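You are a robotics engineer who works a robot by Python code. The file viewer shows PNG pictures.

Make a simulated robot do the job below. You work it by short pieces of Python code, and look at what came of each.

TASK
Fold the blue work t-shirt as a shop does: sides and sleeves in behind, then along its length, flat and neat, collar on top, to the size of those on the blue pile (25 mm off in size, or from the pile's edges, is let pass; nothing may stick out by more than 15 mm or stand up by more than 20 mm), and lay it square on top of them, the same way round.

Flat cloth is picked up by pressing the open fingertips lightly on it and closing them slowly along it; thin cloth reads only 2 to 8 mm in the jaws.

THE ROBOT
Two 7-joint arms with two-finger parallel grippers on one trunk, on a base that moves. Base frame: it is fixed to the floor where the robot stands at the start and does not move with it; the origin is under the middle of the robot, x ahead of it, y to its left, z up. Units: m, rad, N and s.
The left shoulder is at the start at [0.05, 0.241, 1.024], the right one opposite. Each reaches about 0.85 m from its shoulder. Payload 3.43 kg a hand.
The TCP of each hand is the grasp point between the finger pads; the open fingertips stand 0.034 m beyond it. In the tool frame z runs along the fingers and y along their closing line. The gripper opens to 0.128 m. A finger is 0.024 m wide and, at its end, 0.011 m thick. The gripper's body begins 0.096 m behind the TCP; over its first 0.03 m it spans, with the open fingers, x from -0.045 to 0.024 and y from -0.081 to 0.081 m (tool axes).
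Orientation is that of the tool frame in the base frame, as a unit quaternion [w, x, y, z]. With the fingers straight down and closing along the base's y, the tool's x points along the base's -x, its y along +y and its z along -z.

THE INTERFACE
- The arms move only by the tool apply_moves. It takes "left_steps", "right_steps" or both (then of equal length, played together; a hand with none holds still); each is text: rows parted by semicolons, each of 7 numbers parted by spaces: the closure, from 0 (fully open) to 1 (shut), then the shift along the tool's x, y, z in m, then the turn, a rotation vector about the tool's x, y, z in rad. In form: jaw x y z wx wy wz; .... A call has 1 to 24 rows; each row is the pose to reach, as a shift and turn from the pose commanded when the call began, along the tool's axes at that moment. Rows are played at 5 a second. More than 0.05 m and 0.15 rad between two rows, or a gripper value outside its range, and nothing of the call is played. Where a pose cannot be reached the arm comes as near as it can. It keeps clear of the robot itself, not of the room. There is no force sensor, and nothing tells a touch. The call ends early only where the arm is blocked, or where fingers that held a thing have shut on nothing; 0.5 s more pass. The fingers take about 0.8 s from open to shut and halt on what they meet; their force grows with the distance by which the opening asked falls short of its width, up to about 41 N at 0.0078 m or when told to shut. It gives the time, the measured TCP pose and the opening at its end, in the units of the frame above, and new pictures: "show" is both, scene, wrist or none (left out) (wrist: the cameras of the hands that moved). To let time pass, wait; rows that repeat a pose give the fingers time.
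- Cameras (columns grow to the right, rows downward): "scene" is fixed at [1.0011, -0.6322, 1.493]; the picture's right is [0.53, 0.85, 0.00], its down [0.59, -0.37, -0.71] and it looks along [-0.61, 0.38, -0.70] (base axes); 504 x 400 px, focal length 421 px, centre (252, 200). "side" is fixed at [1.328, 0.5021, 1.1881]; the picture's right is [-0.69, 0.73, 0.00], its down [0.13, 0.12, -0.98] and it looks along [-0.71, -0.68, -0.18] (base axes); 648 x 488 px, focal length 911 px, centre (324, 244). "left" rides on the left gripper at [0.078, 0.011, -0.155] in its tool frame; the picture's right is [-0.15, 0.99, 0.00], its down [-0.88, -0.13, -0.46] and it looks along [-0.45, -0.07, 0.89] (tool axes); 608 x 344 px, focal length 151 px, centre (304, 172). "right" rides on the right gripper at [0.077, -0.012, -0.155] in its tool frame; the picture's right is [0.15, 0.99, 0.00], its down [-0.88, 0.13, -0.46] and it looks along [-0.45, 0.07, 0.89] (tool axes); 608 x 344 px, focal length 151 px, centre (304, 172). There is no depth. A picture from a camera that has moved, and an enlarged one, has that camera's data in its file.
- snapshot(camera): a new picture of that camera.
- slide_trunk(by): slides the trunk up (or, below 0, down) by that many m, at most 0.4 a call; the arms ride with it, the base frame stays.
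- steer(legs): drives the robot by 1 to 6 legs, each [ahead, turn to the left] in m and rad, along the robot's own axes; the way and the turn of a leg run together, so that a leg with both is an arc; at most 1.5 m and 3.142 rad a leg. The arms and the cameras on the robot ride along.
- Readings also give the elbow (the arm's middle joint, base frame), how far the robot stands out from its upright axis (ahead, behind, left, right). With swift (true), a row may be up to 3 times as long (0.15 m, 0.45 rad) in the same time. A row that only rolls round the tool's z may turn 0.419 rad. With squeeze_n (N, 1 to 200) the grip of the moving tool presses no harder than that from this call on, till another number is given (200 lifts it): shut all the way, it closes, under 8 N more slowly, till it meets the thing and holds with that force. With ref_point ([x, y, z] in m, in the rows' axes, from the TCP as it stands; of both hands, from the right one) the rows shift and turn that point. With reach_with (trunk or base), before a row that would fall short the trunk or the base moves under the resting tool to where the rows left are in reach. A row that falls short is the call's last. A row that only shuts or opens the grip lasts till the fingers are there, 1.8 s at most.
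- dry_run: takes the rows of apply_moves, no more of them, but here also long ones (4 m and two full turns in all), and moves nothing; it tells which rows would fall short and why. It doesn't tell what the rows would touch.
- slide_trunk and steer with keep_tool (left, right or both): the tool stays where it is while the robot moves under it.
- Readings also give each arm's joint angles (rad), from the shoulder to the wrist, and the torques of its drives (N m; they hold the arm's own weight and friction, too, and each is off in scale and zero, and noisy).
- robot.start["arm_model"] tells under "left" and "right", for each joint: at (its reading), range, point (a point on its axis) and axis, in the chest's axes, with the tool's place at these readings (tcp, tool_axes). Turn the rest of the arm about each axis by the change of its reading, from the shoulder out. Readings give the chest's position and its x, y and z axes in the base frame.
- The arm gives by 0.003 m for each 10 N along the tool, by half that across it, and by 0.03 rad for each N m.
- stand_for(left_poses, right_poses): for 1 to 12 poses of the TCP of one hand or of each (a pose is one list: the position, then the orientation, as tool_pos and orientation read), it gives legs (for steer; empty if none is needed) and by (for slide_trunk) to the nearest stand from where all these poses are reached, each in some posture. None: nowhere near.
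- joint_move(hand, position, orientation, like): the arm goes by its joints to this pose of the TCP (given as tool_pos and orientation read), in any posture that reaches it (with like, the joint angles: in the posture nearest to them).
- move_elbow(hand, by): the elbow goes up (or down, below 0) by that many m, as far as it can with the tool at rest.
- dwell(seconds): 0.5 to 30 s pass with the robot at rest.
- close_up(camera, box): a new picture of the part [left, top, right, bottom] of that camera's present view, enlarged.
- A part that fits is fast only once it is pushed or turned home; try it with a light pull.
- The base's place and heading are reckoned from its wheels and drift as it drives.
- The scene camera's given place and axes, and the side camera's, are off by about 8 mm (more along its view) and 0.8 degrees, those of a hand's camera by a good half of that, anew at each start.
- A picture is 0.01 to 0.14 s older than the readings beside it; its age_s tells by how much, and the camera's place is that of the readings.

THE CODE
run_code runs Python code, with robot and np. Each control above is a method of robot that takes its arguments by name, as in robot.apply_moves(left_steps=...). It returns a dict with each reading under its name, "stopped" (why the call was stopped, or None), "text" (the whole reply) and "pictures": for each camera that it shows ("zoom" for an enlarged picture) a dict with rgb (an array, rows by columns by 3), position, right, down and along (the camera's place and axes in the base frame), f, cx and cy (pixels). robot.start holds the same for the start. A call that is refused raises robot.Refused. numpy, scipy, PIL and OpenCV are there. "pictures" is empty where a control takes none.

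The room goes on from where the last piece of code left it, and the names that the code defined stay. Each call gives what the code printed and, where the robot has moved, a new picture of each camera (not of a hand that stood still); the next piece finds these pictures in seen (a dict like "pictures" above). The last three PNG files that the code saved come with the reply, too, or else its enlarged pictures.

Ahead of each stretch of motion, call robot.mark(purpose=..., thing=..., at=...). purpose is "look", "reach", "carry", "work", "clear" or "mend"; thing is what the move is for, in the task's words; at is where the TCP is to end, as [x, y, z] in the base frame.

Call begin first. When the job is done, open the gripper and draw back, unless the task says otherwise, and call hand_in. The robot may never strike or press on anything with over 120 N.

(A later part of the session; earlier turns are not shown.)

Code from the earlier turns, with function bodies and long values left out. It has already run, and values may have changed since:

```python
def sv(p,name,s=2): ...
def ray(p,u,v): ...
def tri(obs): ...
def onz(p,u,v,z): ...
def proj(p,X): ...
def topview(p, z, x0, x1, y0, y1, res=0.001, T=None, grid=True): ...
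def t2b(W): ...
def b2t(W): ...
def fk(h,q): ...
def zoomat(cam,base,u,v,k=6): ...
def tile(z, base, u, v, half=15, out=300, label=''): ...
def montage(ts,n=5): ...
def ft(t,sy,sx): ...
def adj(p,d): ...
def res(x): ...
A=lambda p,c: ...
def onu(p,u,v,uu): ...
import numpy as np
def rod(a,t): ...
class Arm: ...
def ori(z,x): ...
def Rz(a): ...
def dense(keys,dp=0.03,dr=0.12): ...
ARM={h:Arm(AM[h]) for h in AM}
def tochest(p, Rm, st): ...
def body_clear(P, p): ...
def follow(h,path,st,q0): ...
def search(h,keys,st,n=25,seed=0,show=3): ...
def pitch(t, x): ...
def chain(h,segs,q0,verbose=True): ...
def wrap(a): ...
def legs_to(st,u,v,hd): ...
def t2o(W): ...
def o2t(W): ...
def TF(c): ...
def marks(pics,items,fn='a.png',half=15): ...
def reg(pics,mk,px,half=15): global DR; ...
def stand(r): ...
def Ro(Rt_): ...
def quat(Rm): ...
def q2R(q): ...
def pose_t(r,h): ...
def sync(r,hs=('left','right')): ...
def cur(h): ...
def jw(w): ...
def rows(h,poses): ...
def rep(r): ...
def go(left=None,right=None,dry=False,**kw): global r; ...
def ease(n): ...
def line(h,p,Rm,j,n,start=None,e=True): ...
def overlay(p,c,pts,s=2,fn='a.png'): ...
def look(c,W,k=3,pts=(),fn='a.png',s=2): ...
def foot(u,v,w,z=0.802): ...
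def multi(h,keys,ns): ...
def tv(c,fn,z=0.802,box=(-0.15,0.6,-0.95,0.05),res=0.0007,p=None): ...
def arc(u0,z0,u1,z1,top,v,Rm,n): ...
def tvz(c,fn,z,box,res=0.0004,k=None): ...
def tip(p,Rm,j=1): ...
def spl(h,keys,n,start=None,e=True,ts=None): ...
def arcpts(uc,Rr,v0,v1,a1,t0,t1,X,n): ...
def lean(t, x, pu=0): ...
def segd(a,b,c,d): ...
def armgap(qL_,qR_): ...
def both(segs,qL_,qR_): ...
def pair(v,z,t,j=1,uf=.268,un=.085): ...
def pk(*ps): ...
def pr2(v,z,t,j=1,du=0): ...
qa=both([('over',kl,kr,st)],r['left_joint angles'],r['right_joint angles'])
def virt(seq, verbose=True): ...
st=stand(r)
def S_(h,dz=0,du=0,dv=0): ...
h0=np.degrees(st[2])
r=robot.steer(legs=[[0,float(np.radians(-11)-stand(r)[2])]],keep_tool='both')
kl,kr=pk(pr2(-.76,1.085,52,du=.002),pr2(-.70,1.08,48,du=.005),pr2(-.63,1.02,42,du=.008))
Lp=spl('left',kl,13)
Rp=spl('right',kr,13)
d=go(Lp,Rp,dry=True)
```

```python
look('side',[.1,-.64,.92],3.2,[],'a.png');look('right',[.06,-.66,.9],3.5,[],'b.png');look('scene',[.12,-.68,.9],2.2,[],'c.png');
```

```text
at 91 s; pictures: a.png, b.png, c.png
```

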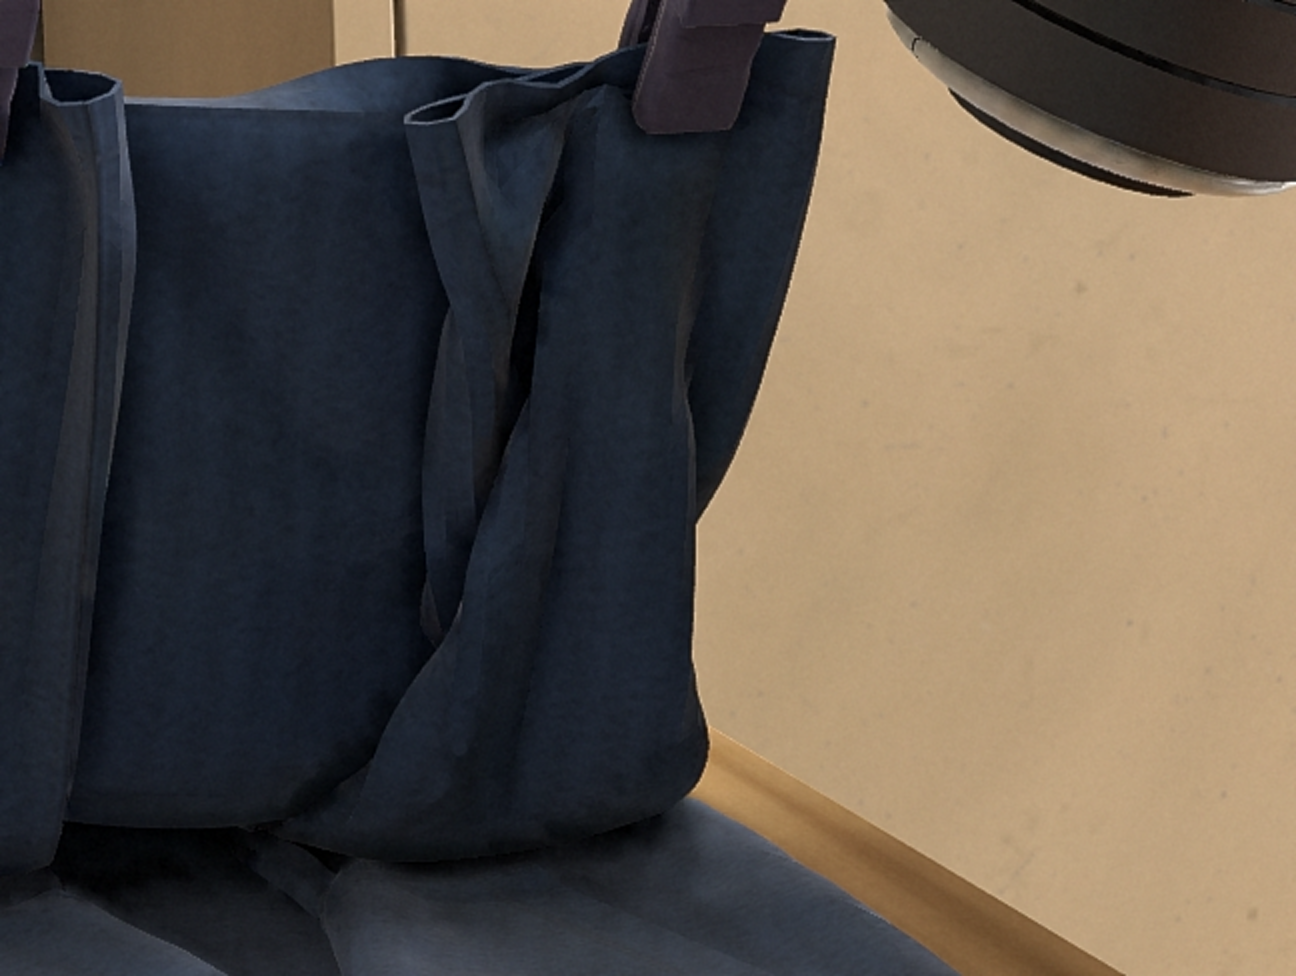

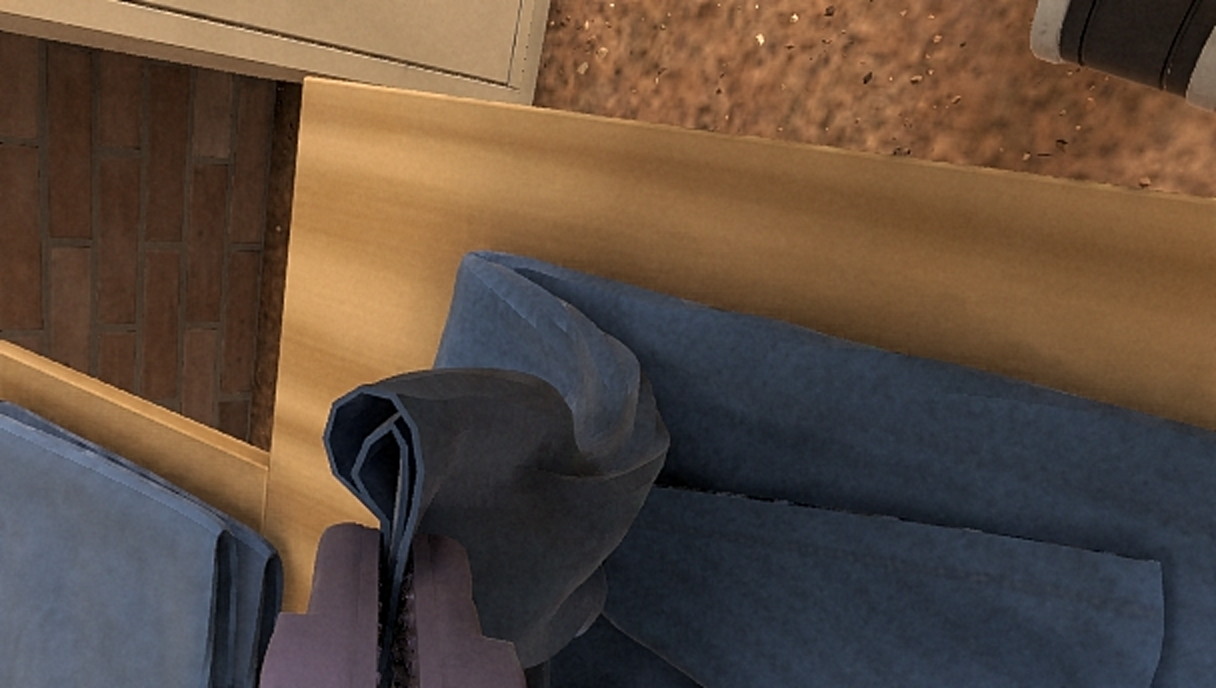

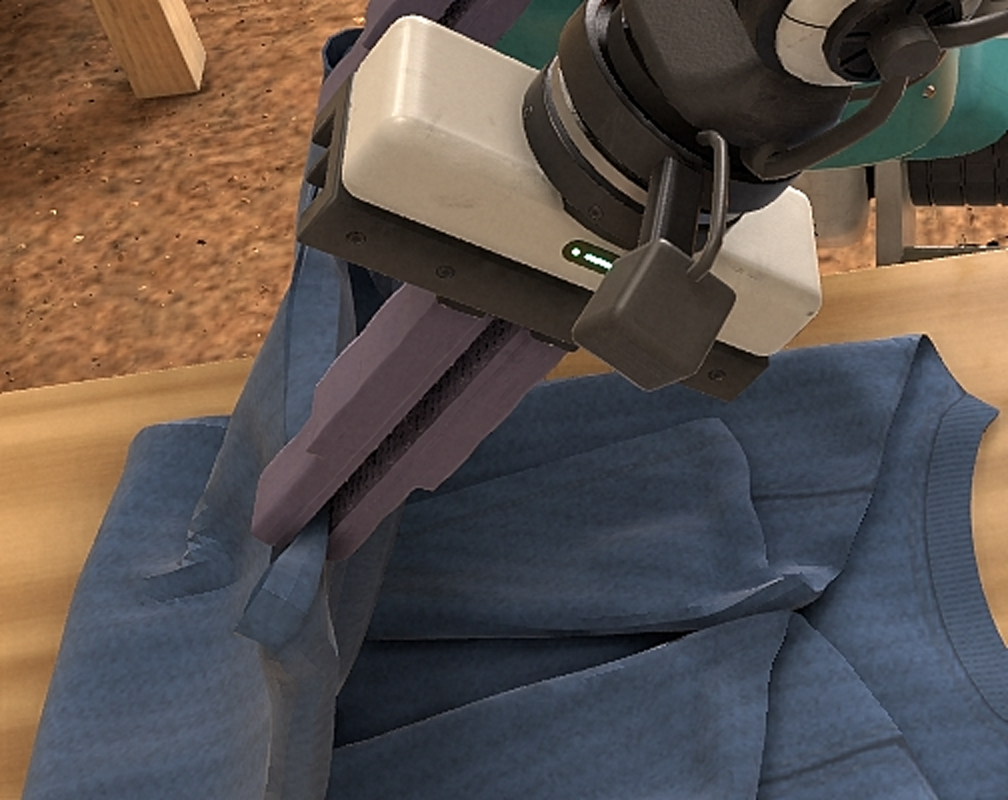

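```python
tvz('scene','b.png',0.812,(-0.02,0.40,-0.84,-0.36),0.0005)
st=stand(r)
t=virt([(S_(-2),*pr2(-.63,1.02,42,du=.008)),(S_(7),*pr2(-.63,1.02,42,du=.008)),(S_(7),*pr2(-.635,1.075,42,du=.006)),(S_(7),*pr2(-.55,1.03,42,du=.008)),(S_(7),*pr2(-.485,.95,38,du=.01)),(S_(7),*pr2(-.445,.88,30,du=.012)),(S_(7),*pr2(-.425,.835,25,du=.012))])
if 'every row' in t:
    robot.mark(purpose='work',thing='fold the t-shirt along its length',at=[float(x) for x in t2o([.272,-.612,1.1])])
    r=robot.steer(legs=[[0,float(np.radians(7)-stand(r)[2])]],keep_tool='both');rep(r);sync(r)
    kl,kr=pk(pr2(-.635,1.075,42,du=.006))
    go(spl('left',kl,5),spl('right',kr,5))
    look('side',[.18,-.64,.94],2,[],'a.png');look('right',[.06,-.66,.9],3.5,[],'c.png')
```

```text
right hand would fall short: row 5, 6, 7 (row 5: the arm would meet the robot's body; short by 0.038 m and 0.017 rad; another posture of the arm reaches the last pose; with reach_with the robot looks for a place from which the rows are in reach)
at 91 s; pictures: scene, side, b.png
```

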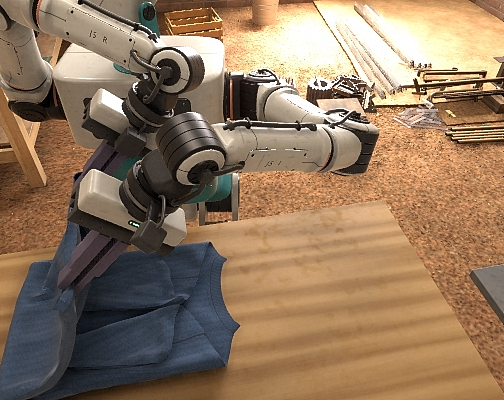

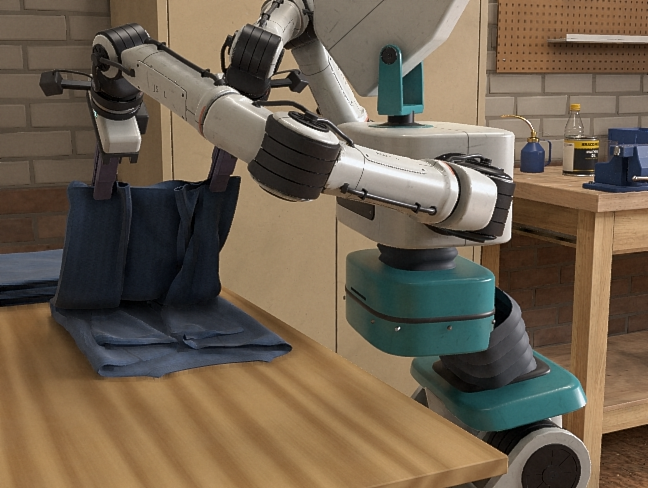

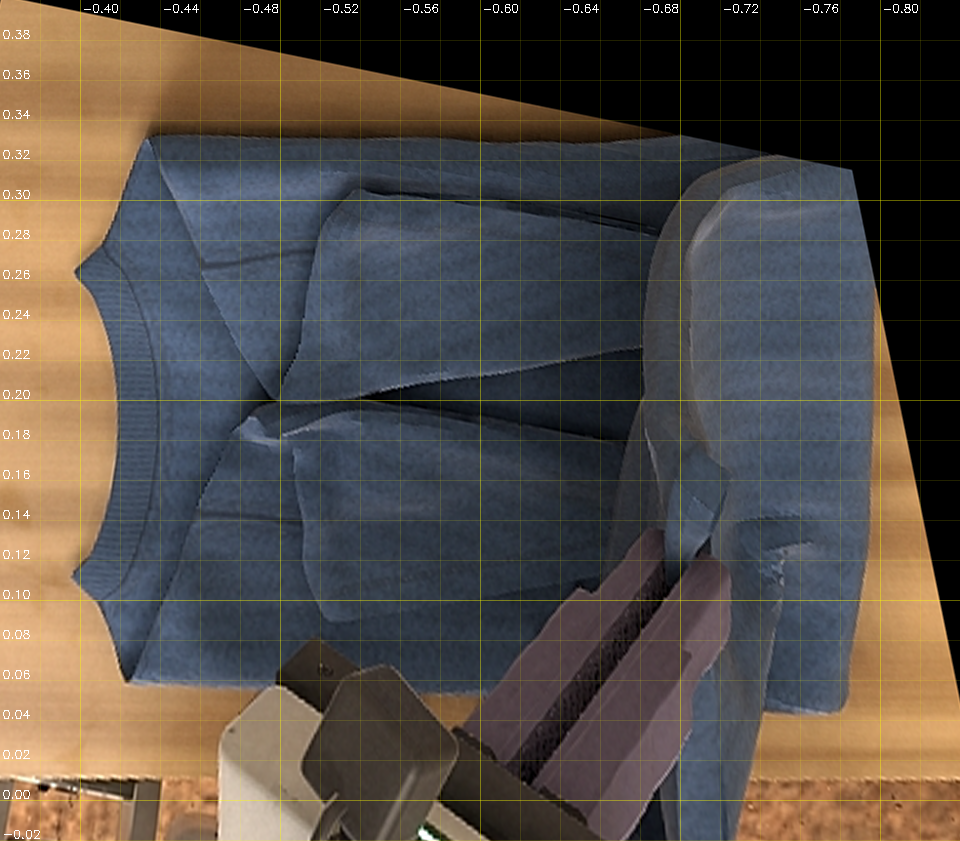

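```python
h0=np.degrees(st[2])
def arcpose(deg,t,Rr=.312,du=.008): 
    a=np.radians(deg);return pr2(-.745+Rr*np.cos(a),.818+Rr*np.sin(a),t,du=du)
for dz,hh in [(0,9),(0,12),(0.1,8),(0.1,11),(0.1,14)]:
    seq=[(S_(h0),*arcpose(76,44)),(S_(h0),*arcpose(68,44)),(S_(h0,dz),*arcpose(68,44)),(S_(0,dz),*arcpose(68,44)),(S_(hh,dz),*arcpose(68,44))]
    seq+=[(S_(hh,dz),*arcpose(a,t)) for a,t in[(58,40),(48,36),(38,32),(28,28),(18,26),(8,25),(3,25)]]+[(S_(hh,dz),*pr2(-.385,.835,15,du=.012))]
    print(dz,hh);virt(seq)
```

```text
0 9
right hand would fall short: row 1, 2, 3, 4, 5, 6 (row 1: the arm would meet the robot's body; short by 0.045 m and 0.017 rad; another posture of the arm reaches the last pose; with reach_with the robot looks for a place from which the rows are in reach)
0 12
left hand would fall short: row 5 (row 5: the arm would meet the robot's body; short by 0.017 m and 0.035 rad; another posture of the arm reaches the last pose; with reach_with the robot looks for a place from which the rows are in reach)
right hand would fall short: row 1, 2, 3, 4, 5 (row 1: the arm would meet the robot's body; short by 0.045 m and 0.017 rad; another posture of the arm reaches the last pose; with reach_with the robot looks for a place from which the rows are in reach)
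0.1 8
right hand would fall short: row 1, 2, 3 (row 1: the arm would meet the robot's body; short by 0.045 m and 0.017 rad; another posture of the arm reaches the last pose; with reach_with the robot looks for a place from which the rows are in reach)
0.1 11
right hand would fall short: row 1, 2, 3 (row 1: the arm would meet the robot's body; short by 0.045 m and 0.017 rad; another posture of the arm reaches the last pose; with reach_with the robot looks for a place from which the rows are in reach)
0.1 14
right hand would fall short: row 1, 2, 3 (row 1: the arm would meet the robot's body; short by 0.045 m and 0.017 rad; another posture of the arm reaches the last pose; with reach_with the robot looks for a place from which the rows are in reach)
at 91 s; pictures: scene, side
```

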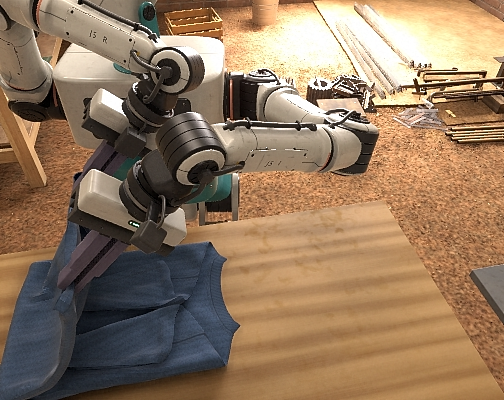

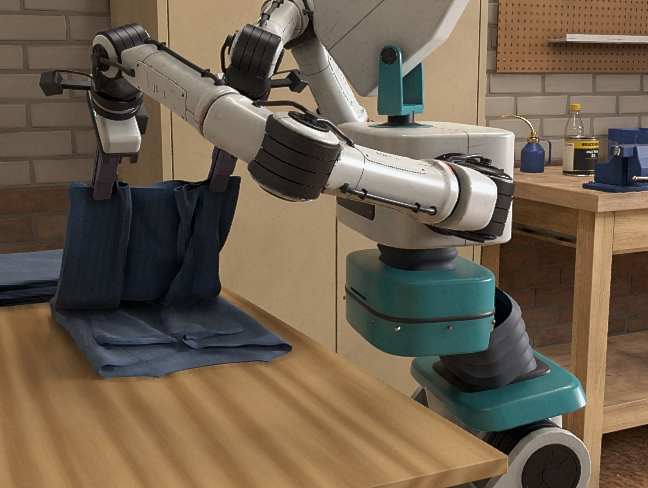

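```python
P_=pr2(-.63,1.02,42,du=.008);dz=.1;hh=8
seq=[(S_(h0,dz),*P_),(S_(0,dz),*P_),(S_(hh,dz),*P_),(S_(hh,dz),*arcpose(73,46))]+[(S_(hh,dz),*arcpose(a,t)) for a,t in[(58,40),(48,36),(38,32),(28,28),(18,26),(8,25),(3,25)]]
t=virt(seq)
if 'every row' in t:
    robot.mark(purpose='work',thing='fold the t-shirt along its length',at=[float(x) for x in t2o([.272,-.63,1.14])])
    r=robot.slide_trunk(by=0.1,keep_tool='both');rep(r)
    r=robot.steer(legs=[[0,float(np.radians(8)-stand(r)[2])]],keep_tool='both');rep(r);sync(r)
    kl,kr=pk(arcpose(73,46))
    Lp=spl('left',kl,7);Rp=spl('right',kr,7);d=go(Lp,Rp,dry=True)
    if 'every row' in d['text']:
        go(Lp,Rp)
        look('side',[.18,-.66,.96],1.9,[],'a.png');look('right',[.06,-.7,.9],3,[],'c.png');tvz('scene','b.png',0.812,(-0.02,0.40,-0.84,-0.36),0.0005)
```

```text
every row is in reach
stopped: None t 92.6 stand [-0.239 -0.502 -0.188  1.096]
  left [ 0.2742 -0.6076  1.045 ] off [ 0.222  -0.3047 -0.2669] ang 0.005 w 0.0064 q [ 1.72  0.53 -1.39  1.51  1.96 -1.15 -1.97] tq [15.27, -0.15, 5.56, -2.1, 0.19, 0.65, 0.07]
  right [ 0.095  -0.6073  1.0448] off [-0.0117 -0.0949 -0.4669] ang 0.003 w 0.0046 q [ 2.57 -0.26 -2.09  1.56  2.37 -1.76  1.1 ] tq [9.07, 6.62, 1.8, -3.68, -0.37, -0.74, -0.01]
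stopped: None t 96.5 stand [-0.239 -0.502  0.154  1.097]
  left [ 0.2761 -0.5996  1.0448] off [ 2.1291  7.6541 -0.4669] ang 0.012 w 0.0064 q [ 1.7   0.   -1.34  1.04  2.02 -1.25 -2.24] tq [16.56, -0.08, 5.31, -1.99, 0.49, 0.5, 0.0]
  right [ 0.0967 -0.6024  1.0453] off [1.6793 4.8751 0.0331] ang 0.012 w 0.0046 q [ 2.64  0.   -2.24  1.85  2.46 -1.72  1.29] tq [8.72, 3.06, 1.8, -3.95, -0.16, -0.96, 0.0]
every row is in reach
stopped: None t 98.5 stand [-0.239 -0.502  0.154  1.097]
  left [ 0.2736 -0.6296  1.1398] off [-0.4041 -0.3087 -0.1855] ang 0.005 w 0.0066 q [ 1.84 -0.14 -1.22  0.8   2.07 -1.36 -2.26] tq [15.84, 1.89, 3.98, -1.58, 0.46, 0.74, 0.08]
  right [ 0.0946 -0.6297  1.14  ] off [-0.4345 -0.3411  0.0145] ang 0.002 w 0.0046 q [ 2.74  0.1  -2.18  1.75  2.44 -2.01  1.18] tq [8.13, 2.69, 2.12, -3.94, -0.4, -0.97, -0.05]
at 99 s; pictures: scene, right, left, side, a.png, c.png, b.png
```

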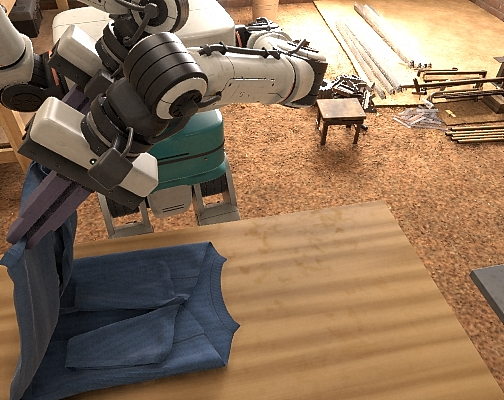

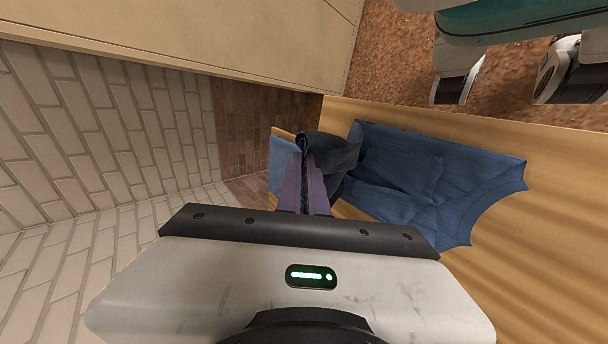

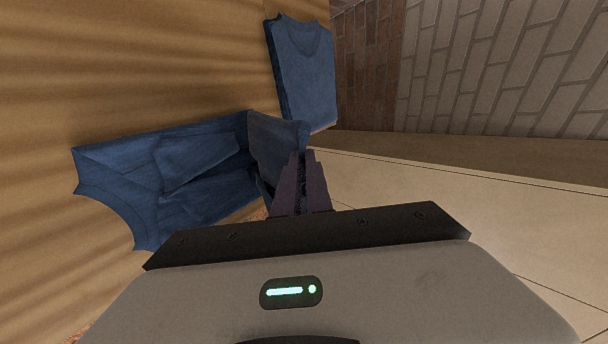

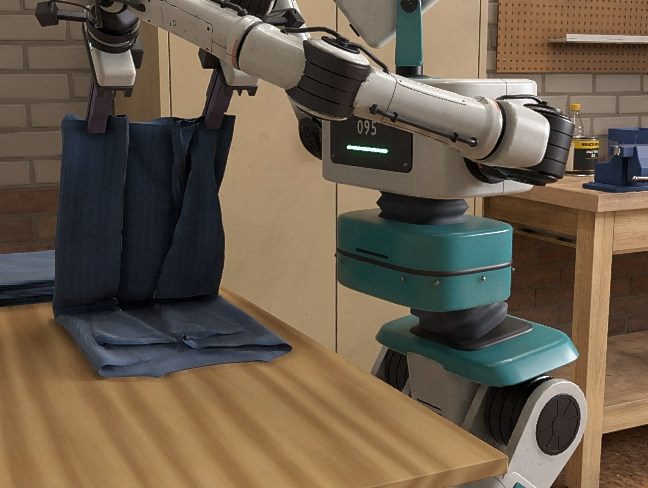

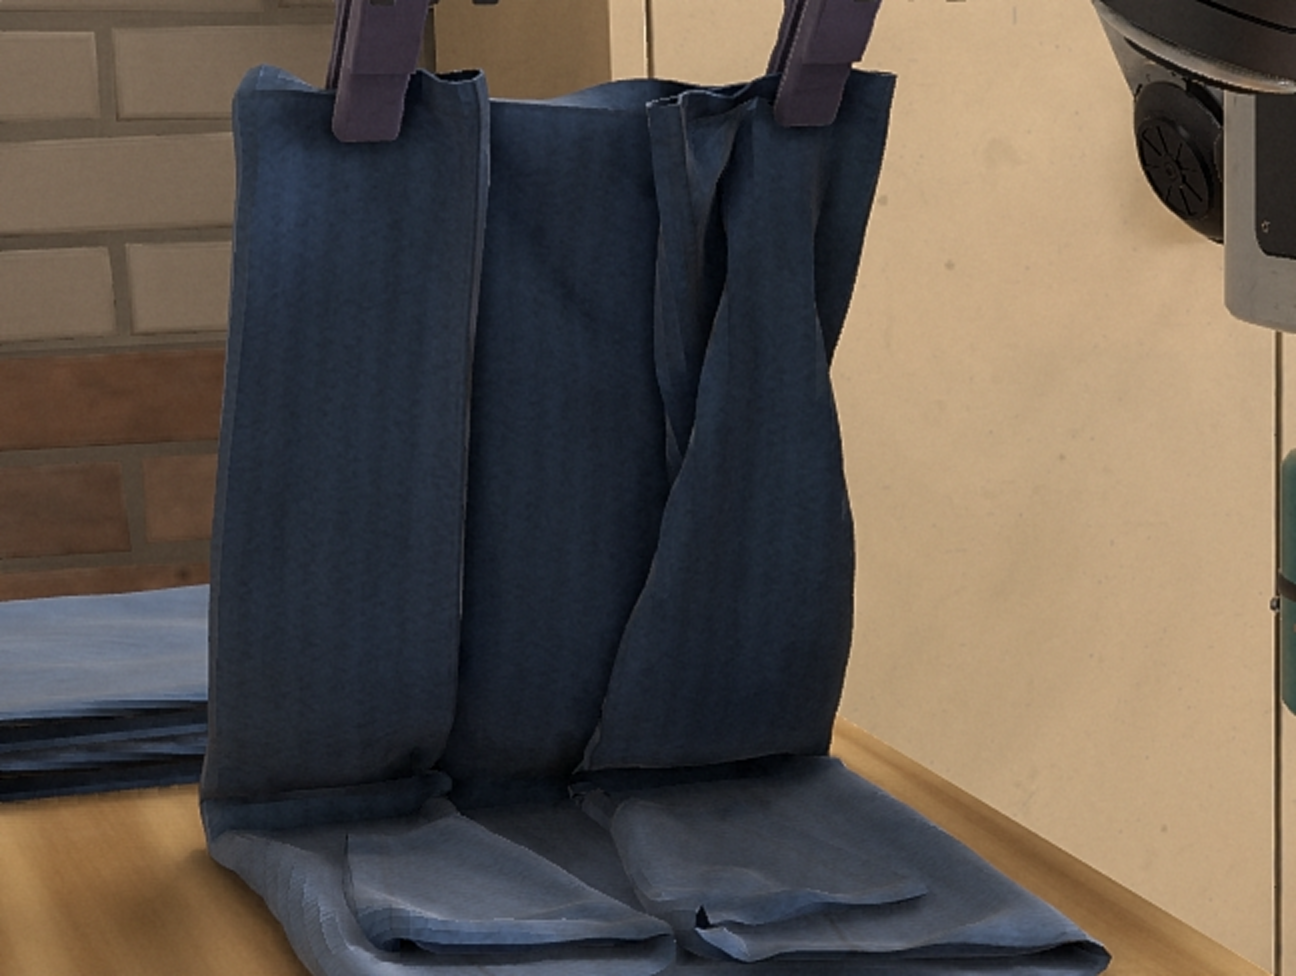

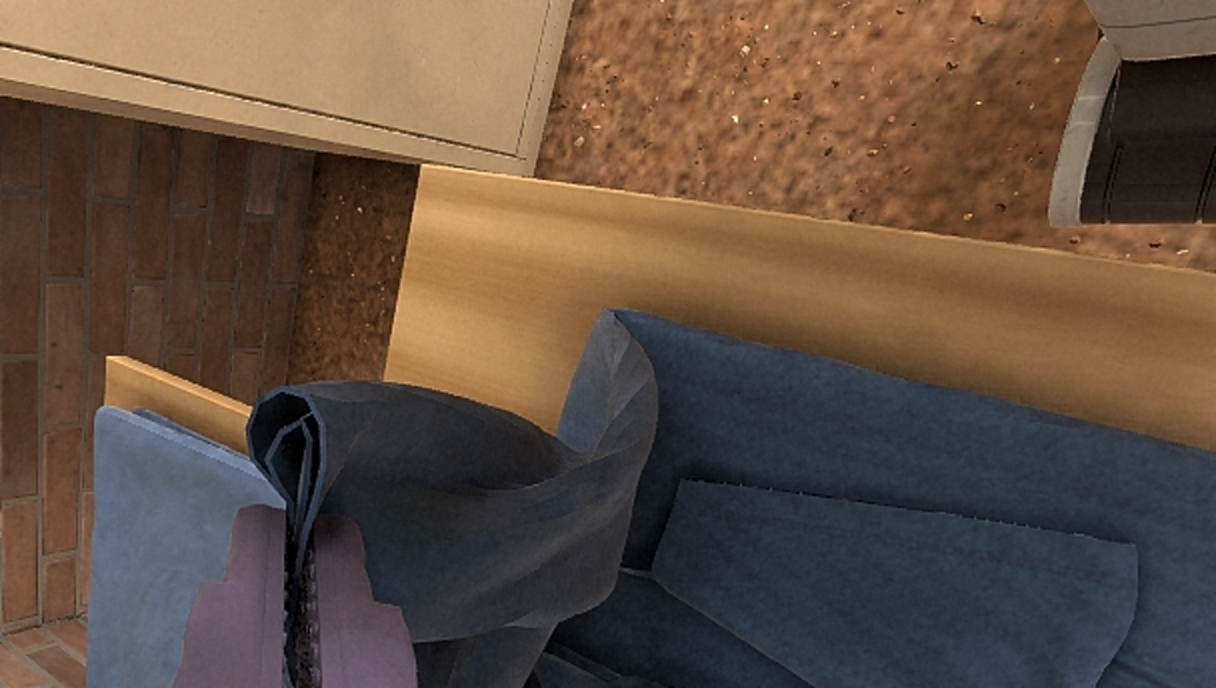

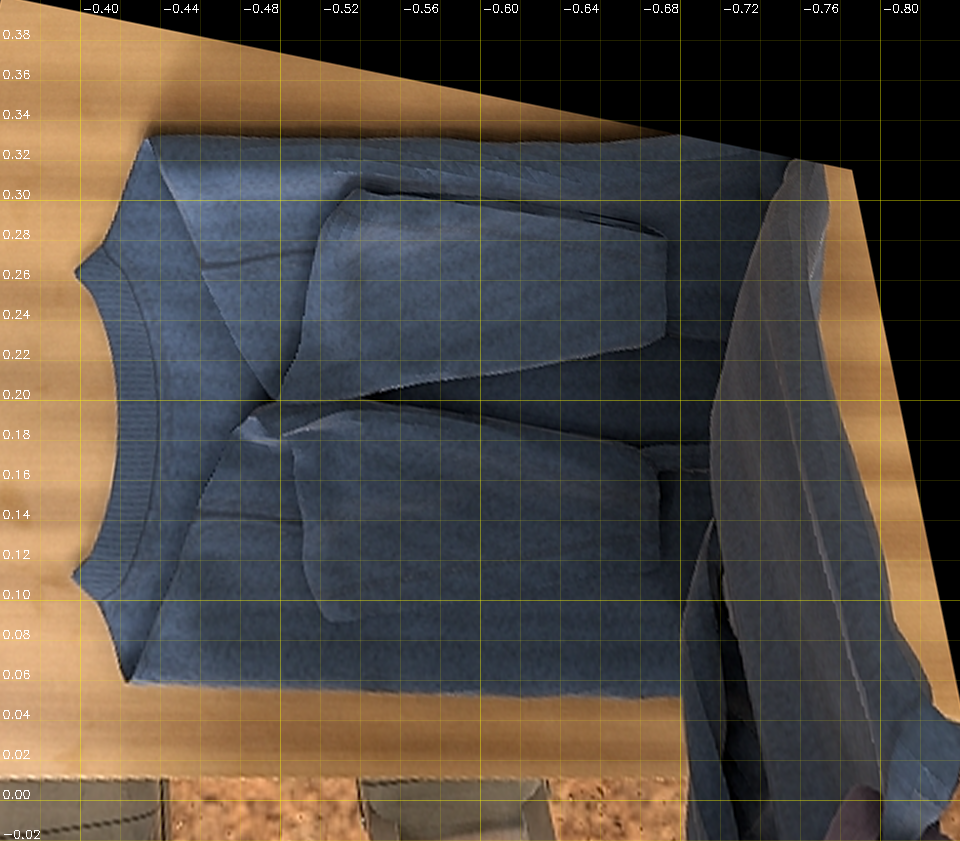

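```python
pics={c:robot.snapshot(camera=c)['pictures'][c] for c in('left','right')}
NN=(0.1045,-0.3955,.8015);NF=(0.259,-0.396,.8015)
mk=marks(pics,[('right','TR'),('right','leafNR'),('right',NN),('right',NF),('left',NF),('left',NN)])
look('left',[.15,-.7,.9],2.2,[],'b.png');look('scene',[.15,-.72,.92],2,[],'c.png');
```

```text
at 99 s; pictures: a.png, b.png, c.png
```

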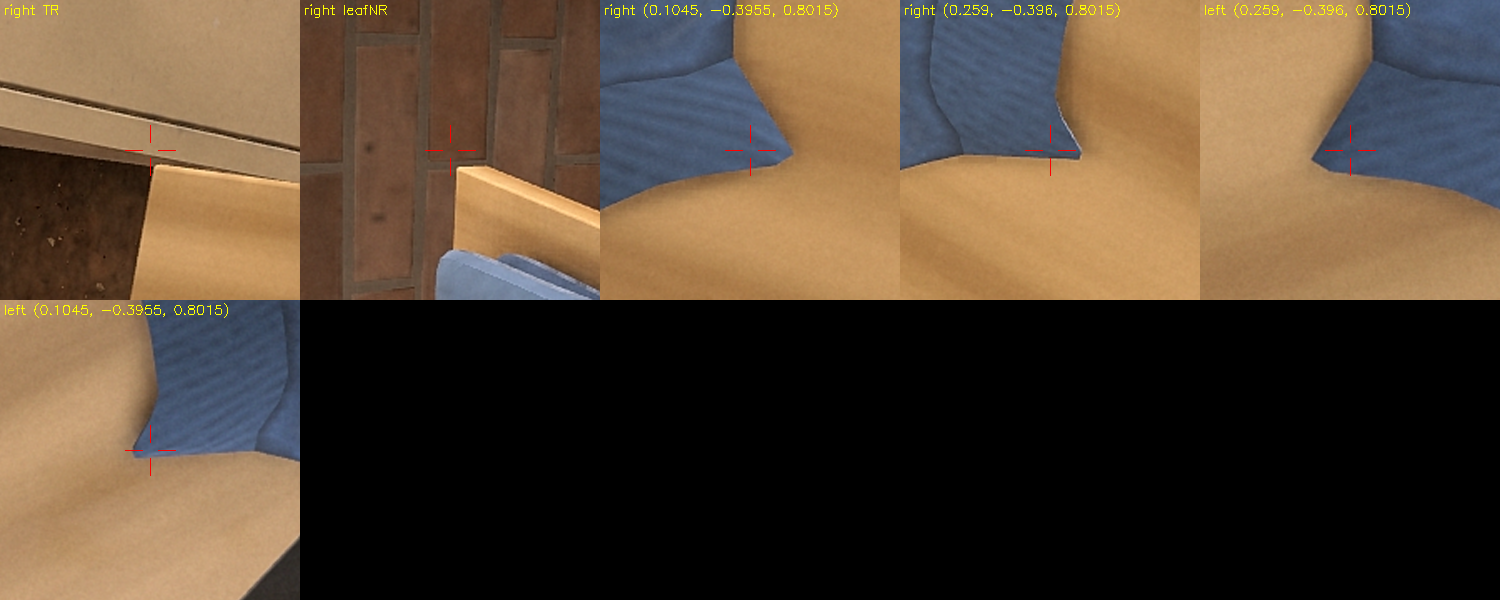

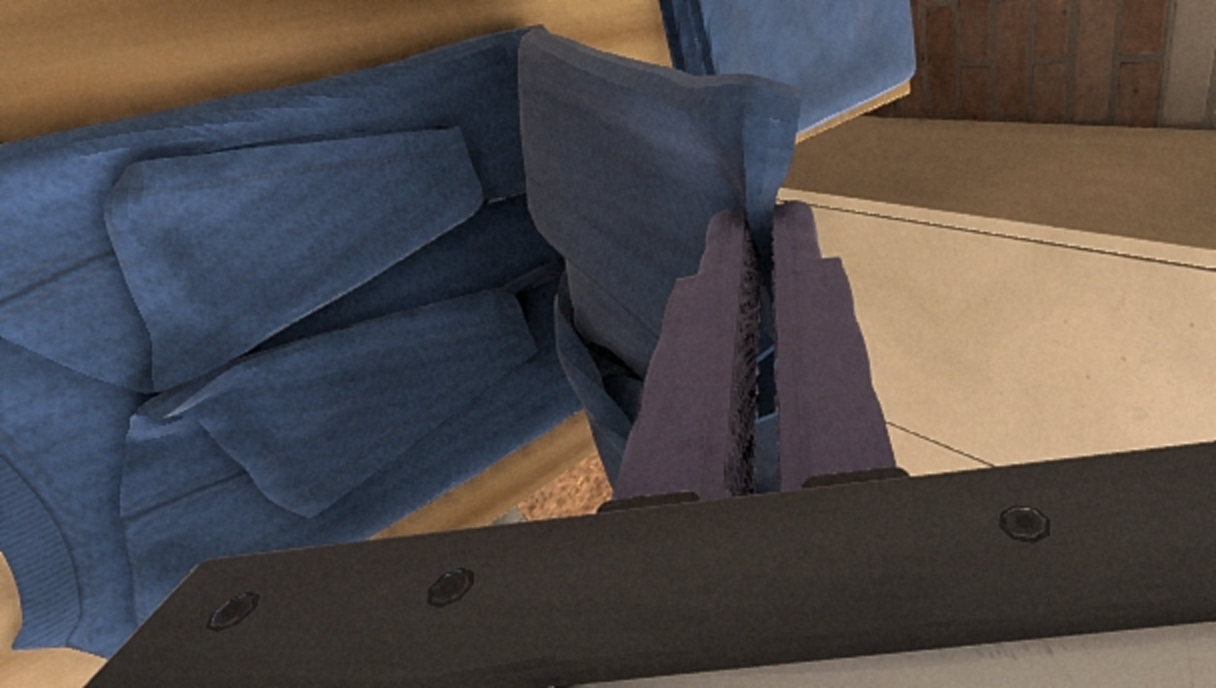

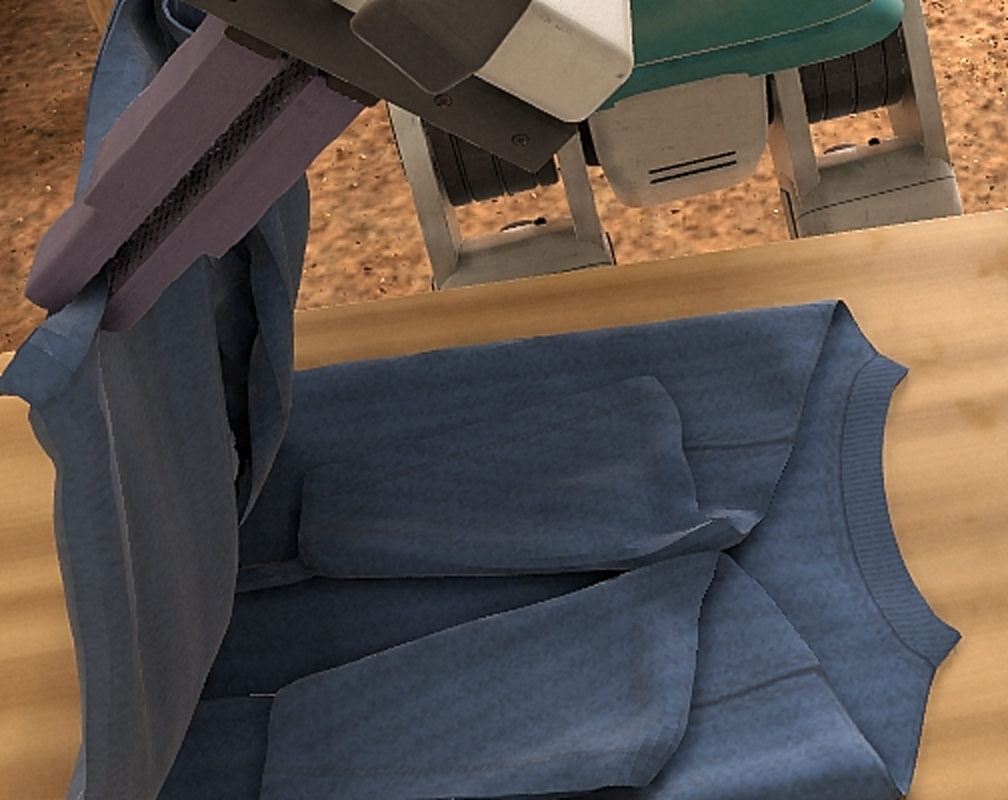

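```python
reg(pics,mk,[(155,165),(457,168),(790,158),(1080,156),(1315,163),(133,454)])
rep(r)
zs=look('side',[.1,-.68,.96],2.6,[],'a.png');zr=look('right',[.06,-.7,.9],4,[],'b.png')
```

```text
drift [-0.0003 -0.0082 -0.015 ] res [-0.2 -0.2 -0.3 -0.4 -0.8 -0.3 -0.   0.6 -0.3  0.4 -0.1  0.9]
stopped: None t 98.5 stand [-0.239 -0.502  0.145  1.097]
  left [ 0.2723 -0.6344  1.1398] off [-0.4068 -0.3051 -0.1855] ang 0.005 w 0.0066 q [ 1.84 -0.14 -1.22  0.8   2.07 -1.36 -2.26] tq [15.84, 1.89, 3.98, -1.58, 0.46, 0.74, 0.08]
  right [ 0.0933 -0.6328  1.14  ] off [-0.4375 -0.3372  0.0145] ang 0.002 w 0.0046 q [ 2.74  0.1  -2.18  1.75  2.44 -2.01  1.18] tq [8.13, 2.69, 2.12, -3.94, -0.4, -0.97, -0.05]
at 99 s; pictures: a.png, b.png
```

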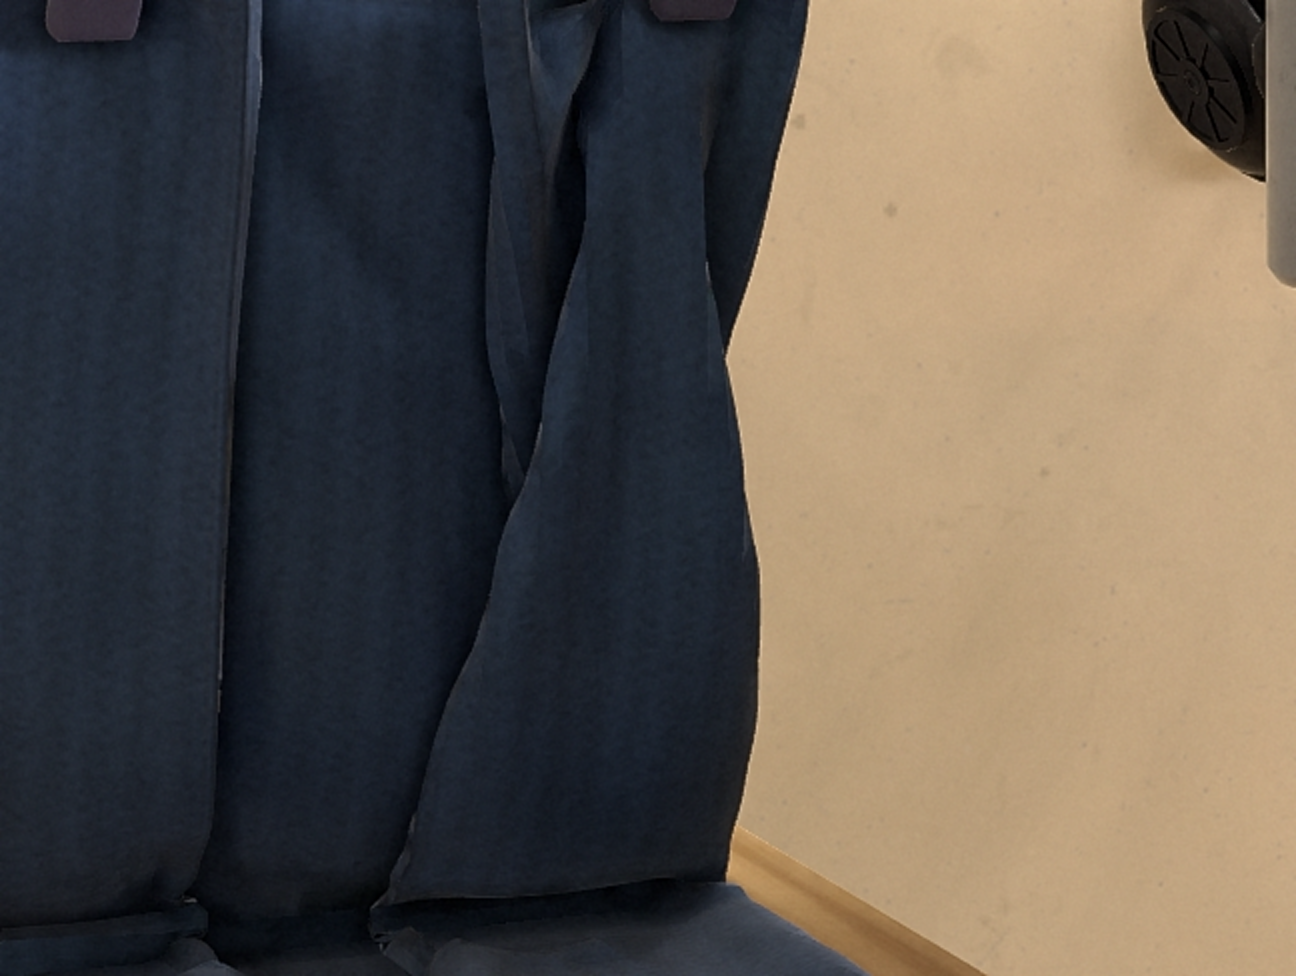

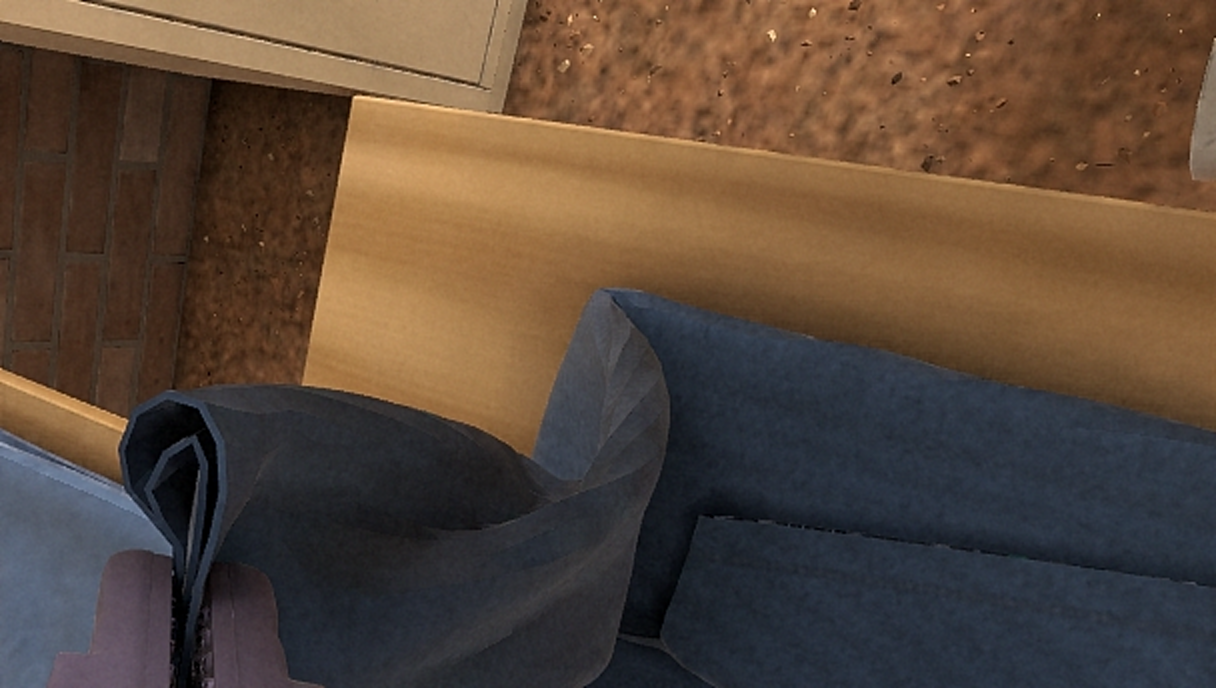

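```python
robot.mark(purpose='mend',thing='flute in the near flap of the t-shirt',at=[float(x) for x in t2o([.272,-.74,1.18])])
for v_,z_,t_ in [(-.79,1.17,78),(-.77,1.17,75),(-.75,1.17,70),(-.73,1.165,65)]:
    kl,kr=pk(pr2(v_,z_,t_,du=.005))
    Lp=spl('left',kl,9);Rp=spl('right',kr,9);d=go(Lp,Rp,dry=True)
    if 'every row' in d['text']:
        print(v_);go(Lp,Rp)
        look('side',[.18,-.72,.98],1.7,[],'a.png');look('right',[.06,-.72,.9],3,[],'c.png');tvz('scene','b.png',0.803,(-0.02,0.40,-0.84,-0.36),0.0005);break
```

```text
every row is in reach
-0.79
stopped: None t 101.5 stand [-0.239 -0.502  0.145  1.097]
  left [ 0.2705 -0.7569  1.1773] off [-0.4874 -0.1355  0.231 ] ang 0.005 w 0.0064 q [ 1.61 -0.3  -1.04  0.8   2.13 -0.89 -2.41] tq [15.86, 0.16, 3.9, 0.97, 0.63, 0.86, 0.09]
  right [ 0.092  -0.7564  1.1773] off [0.0136 0.3356 0.231 ] ang 0.007 w 0.0046 q [ 2.94 -0.02 -2.54  2.07  2.18 -2.01  0.93] tq [6.84, 2.68, 0.63, -3.44, -0.61, -1.11, -0.01]
at 102 s; pictures: scene, right, left, side, a.png, c.png, b.png
```

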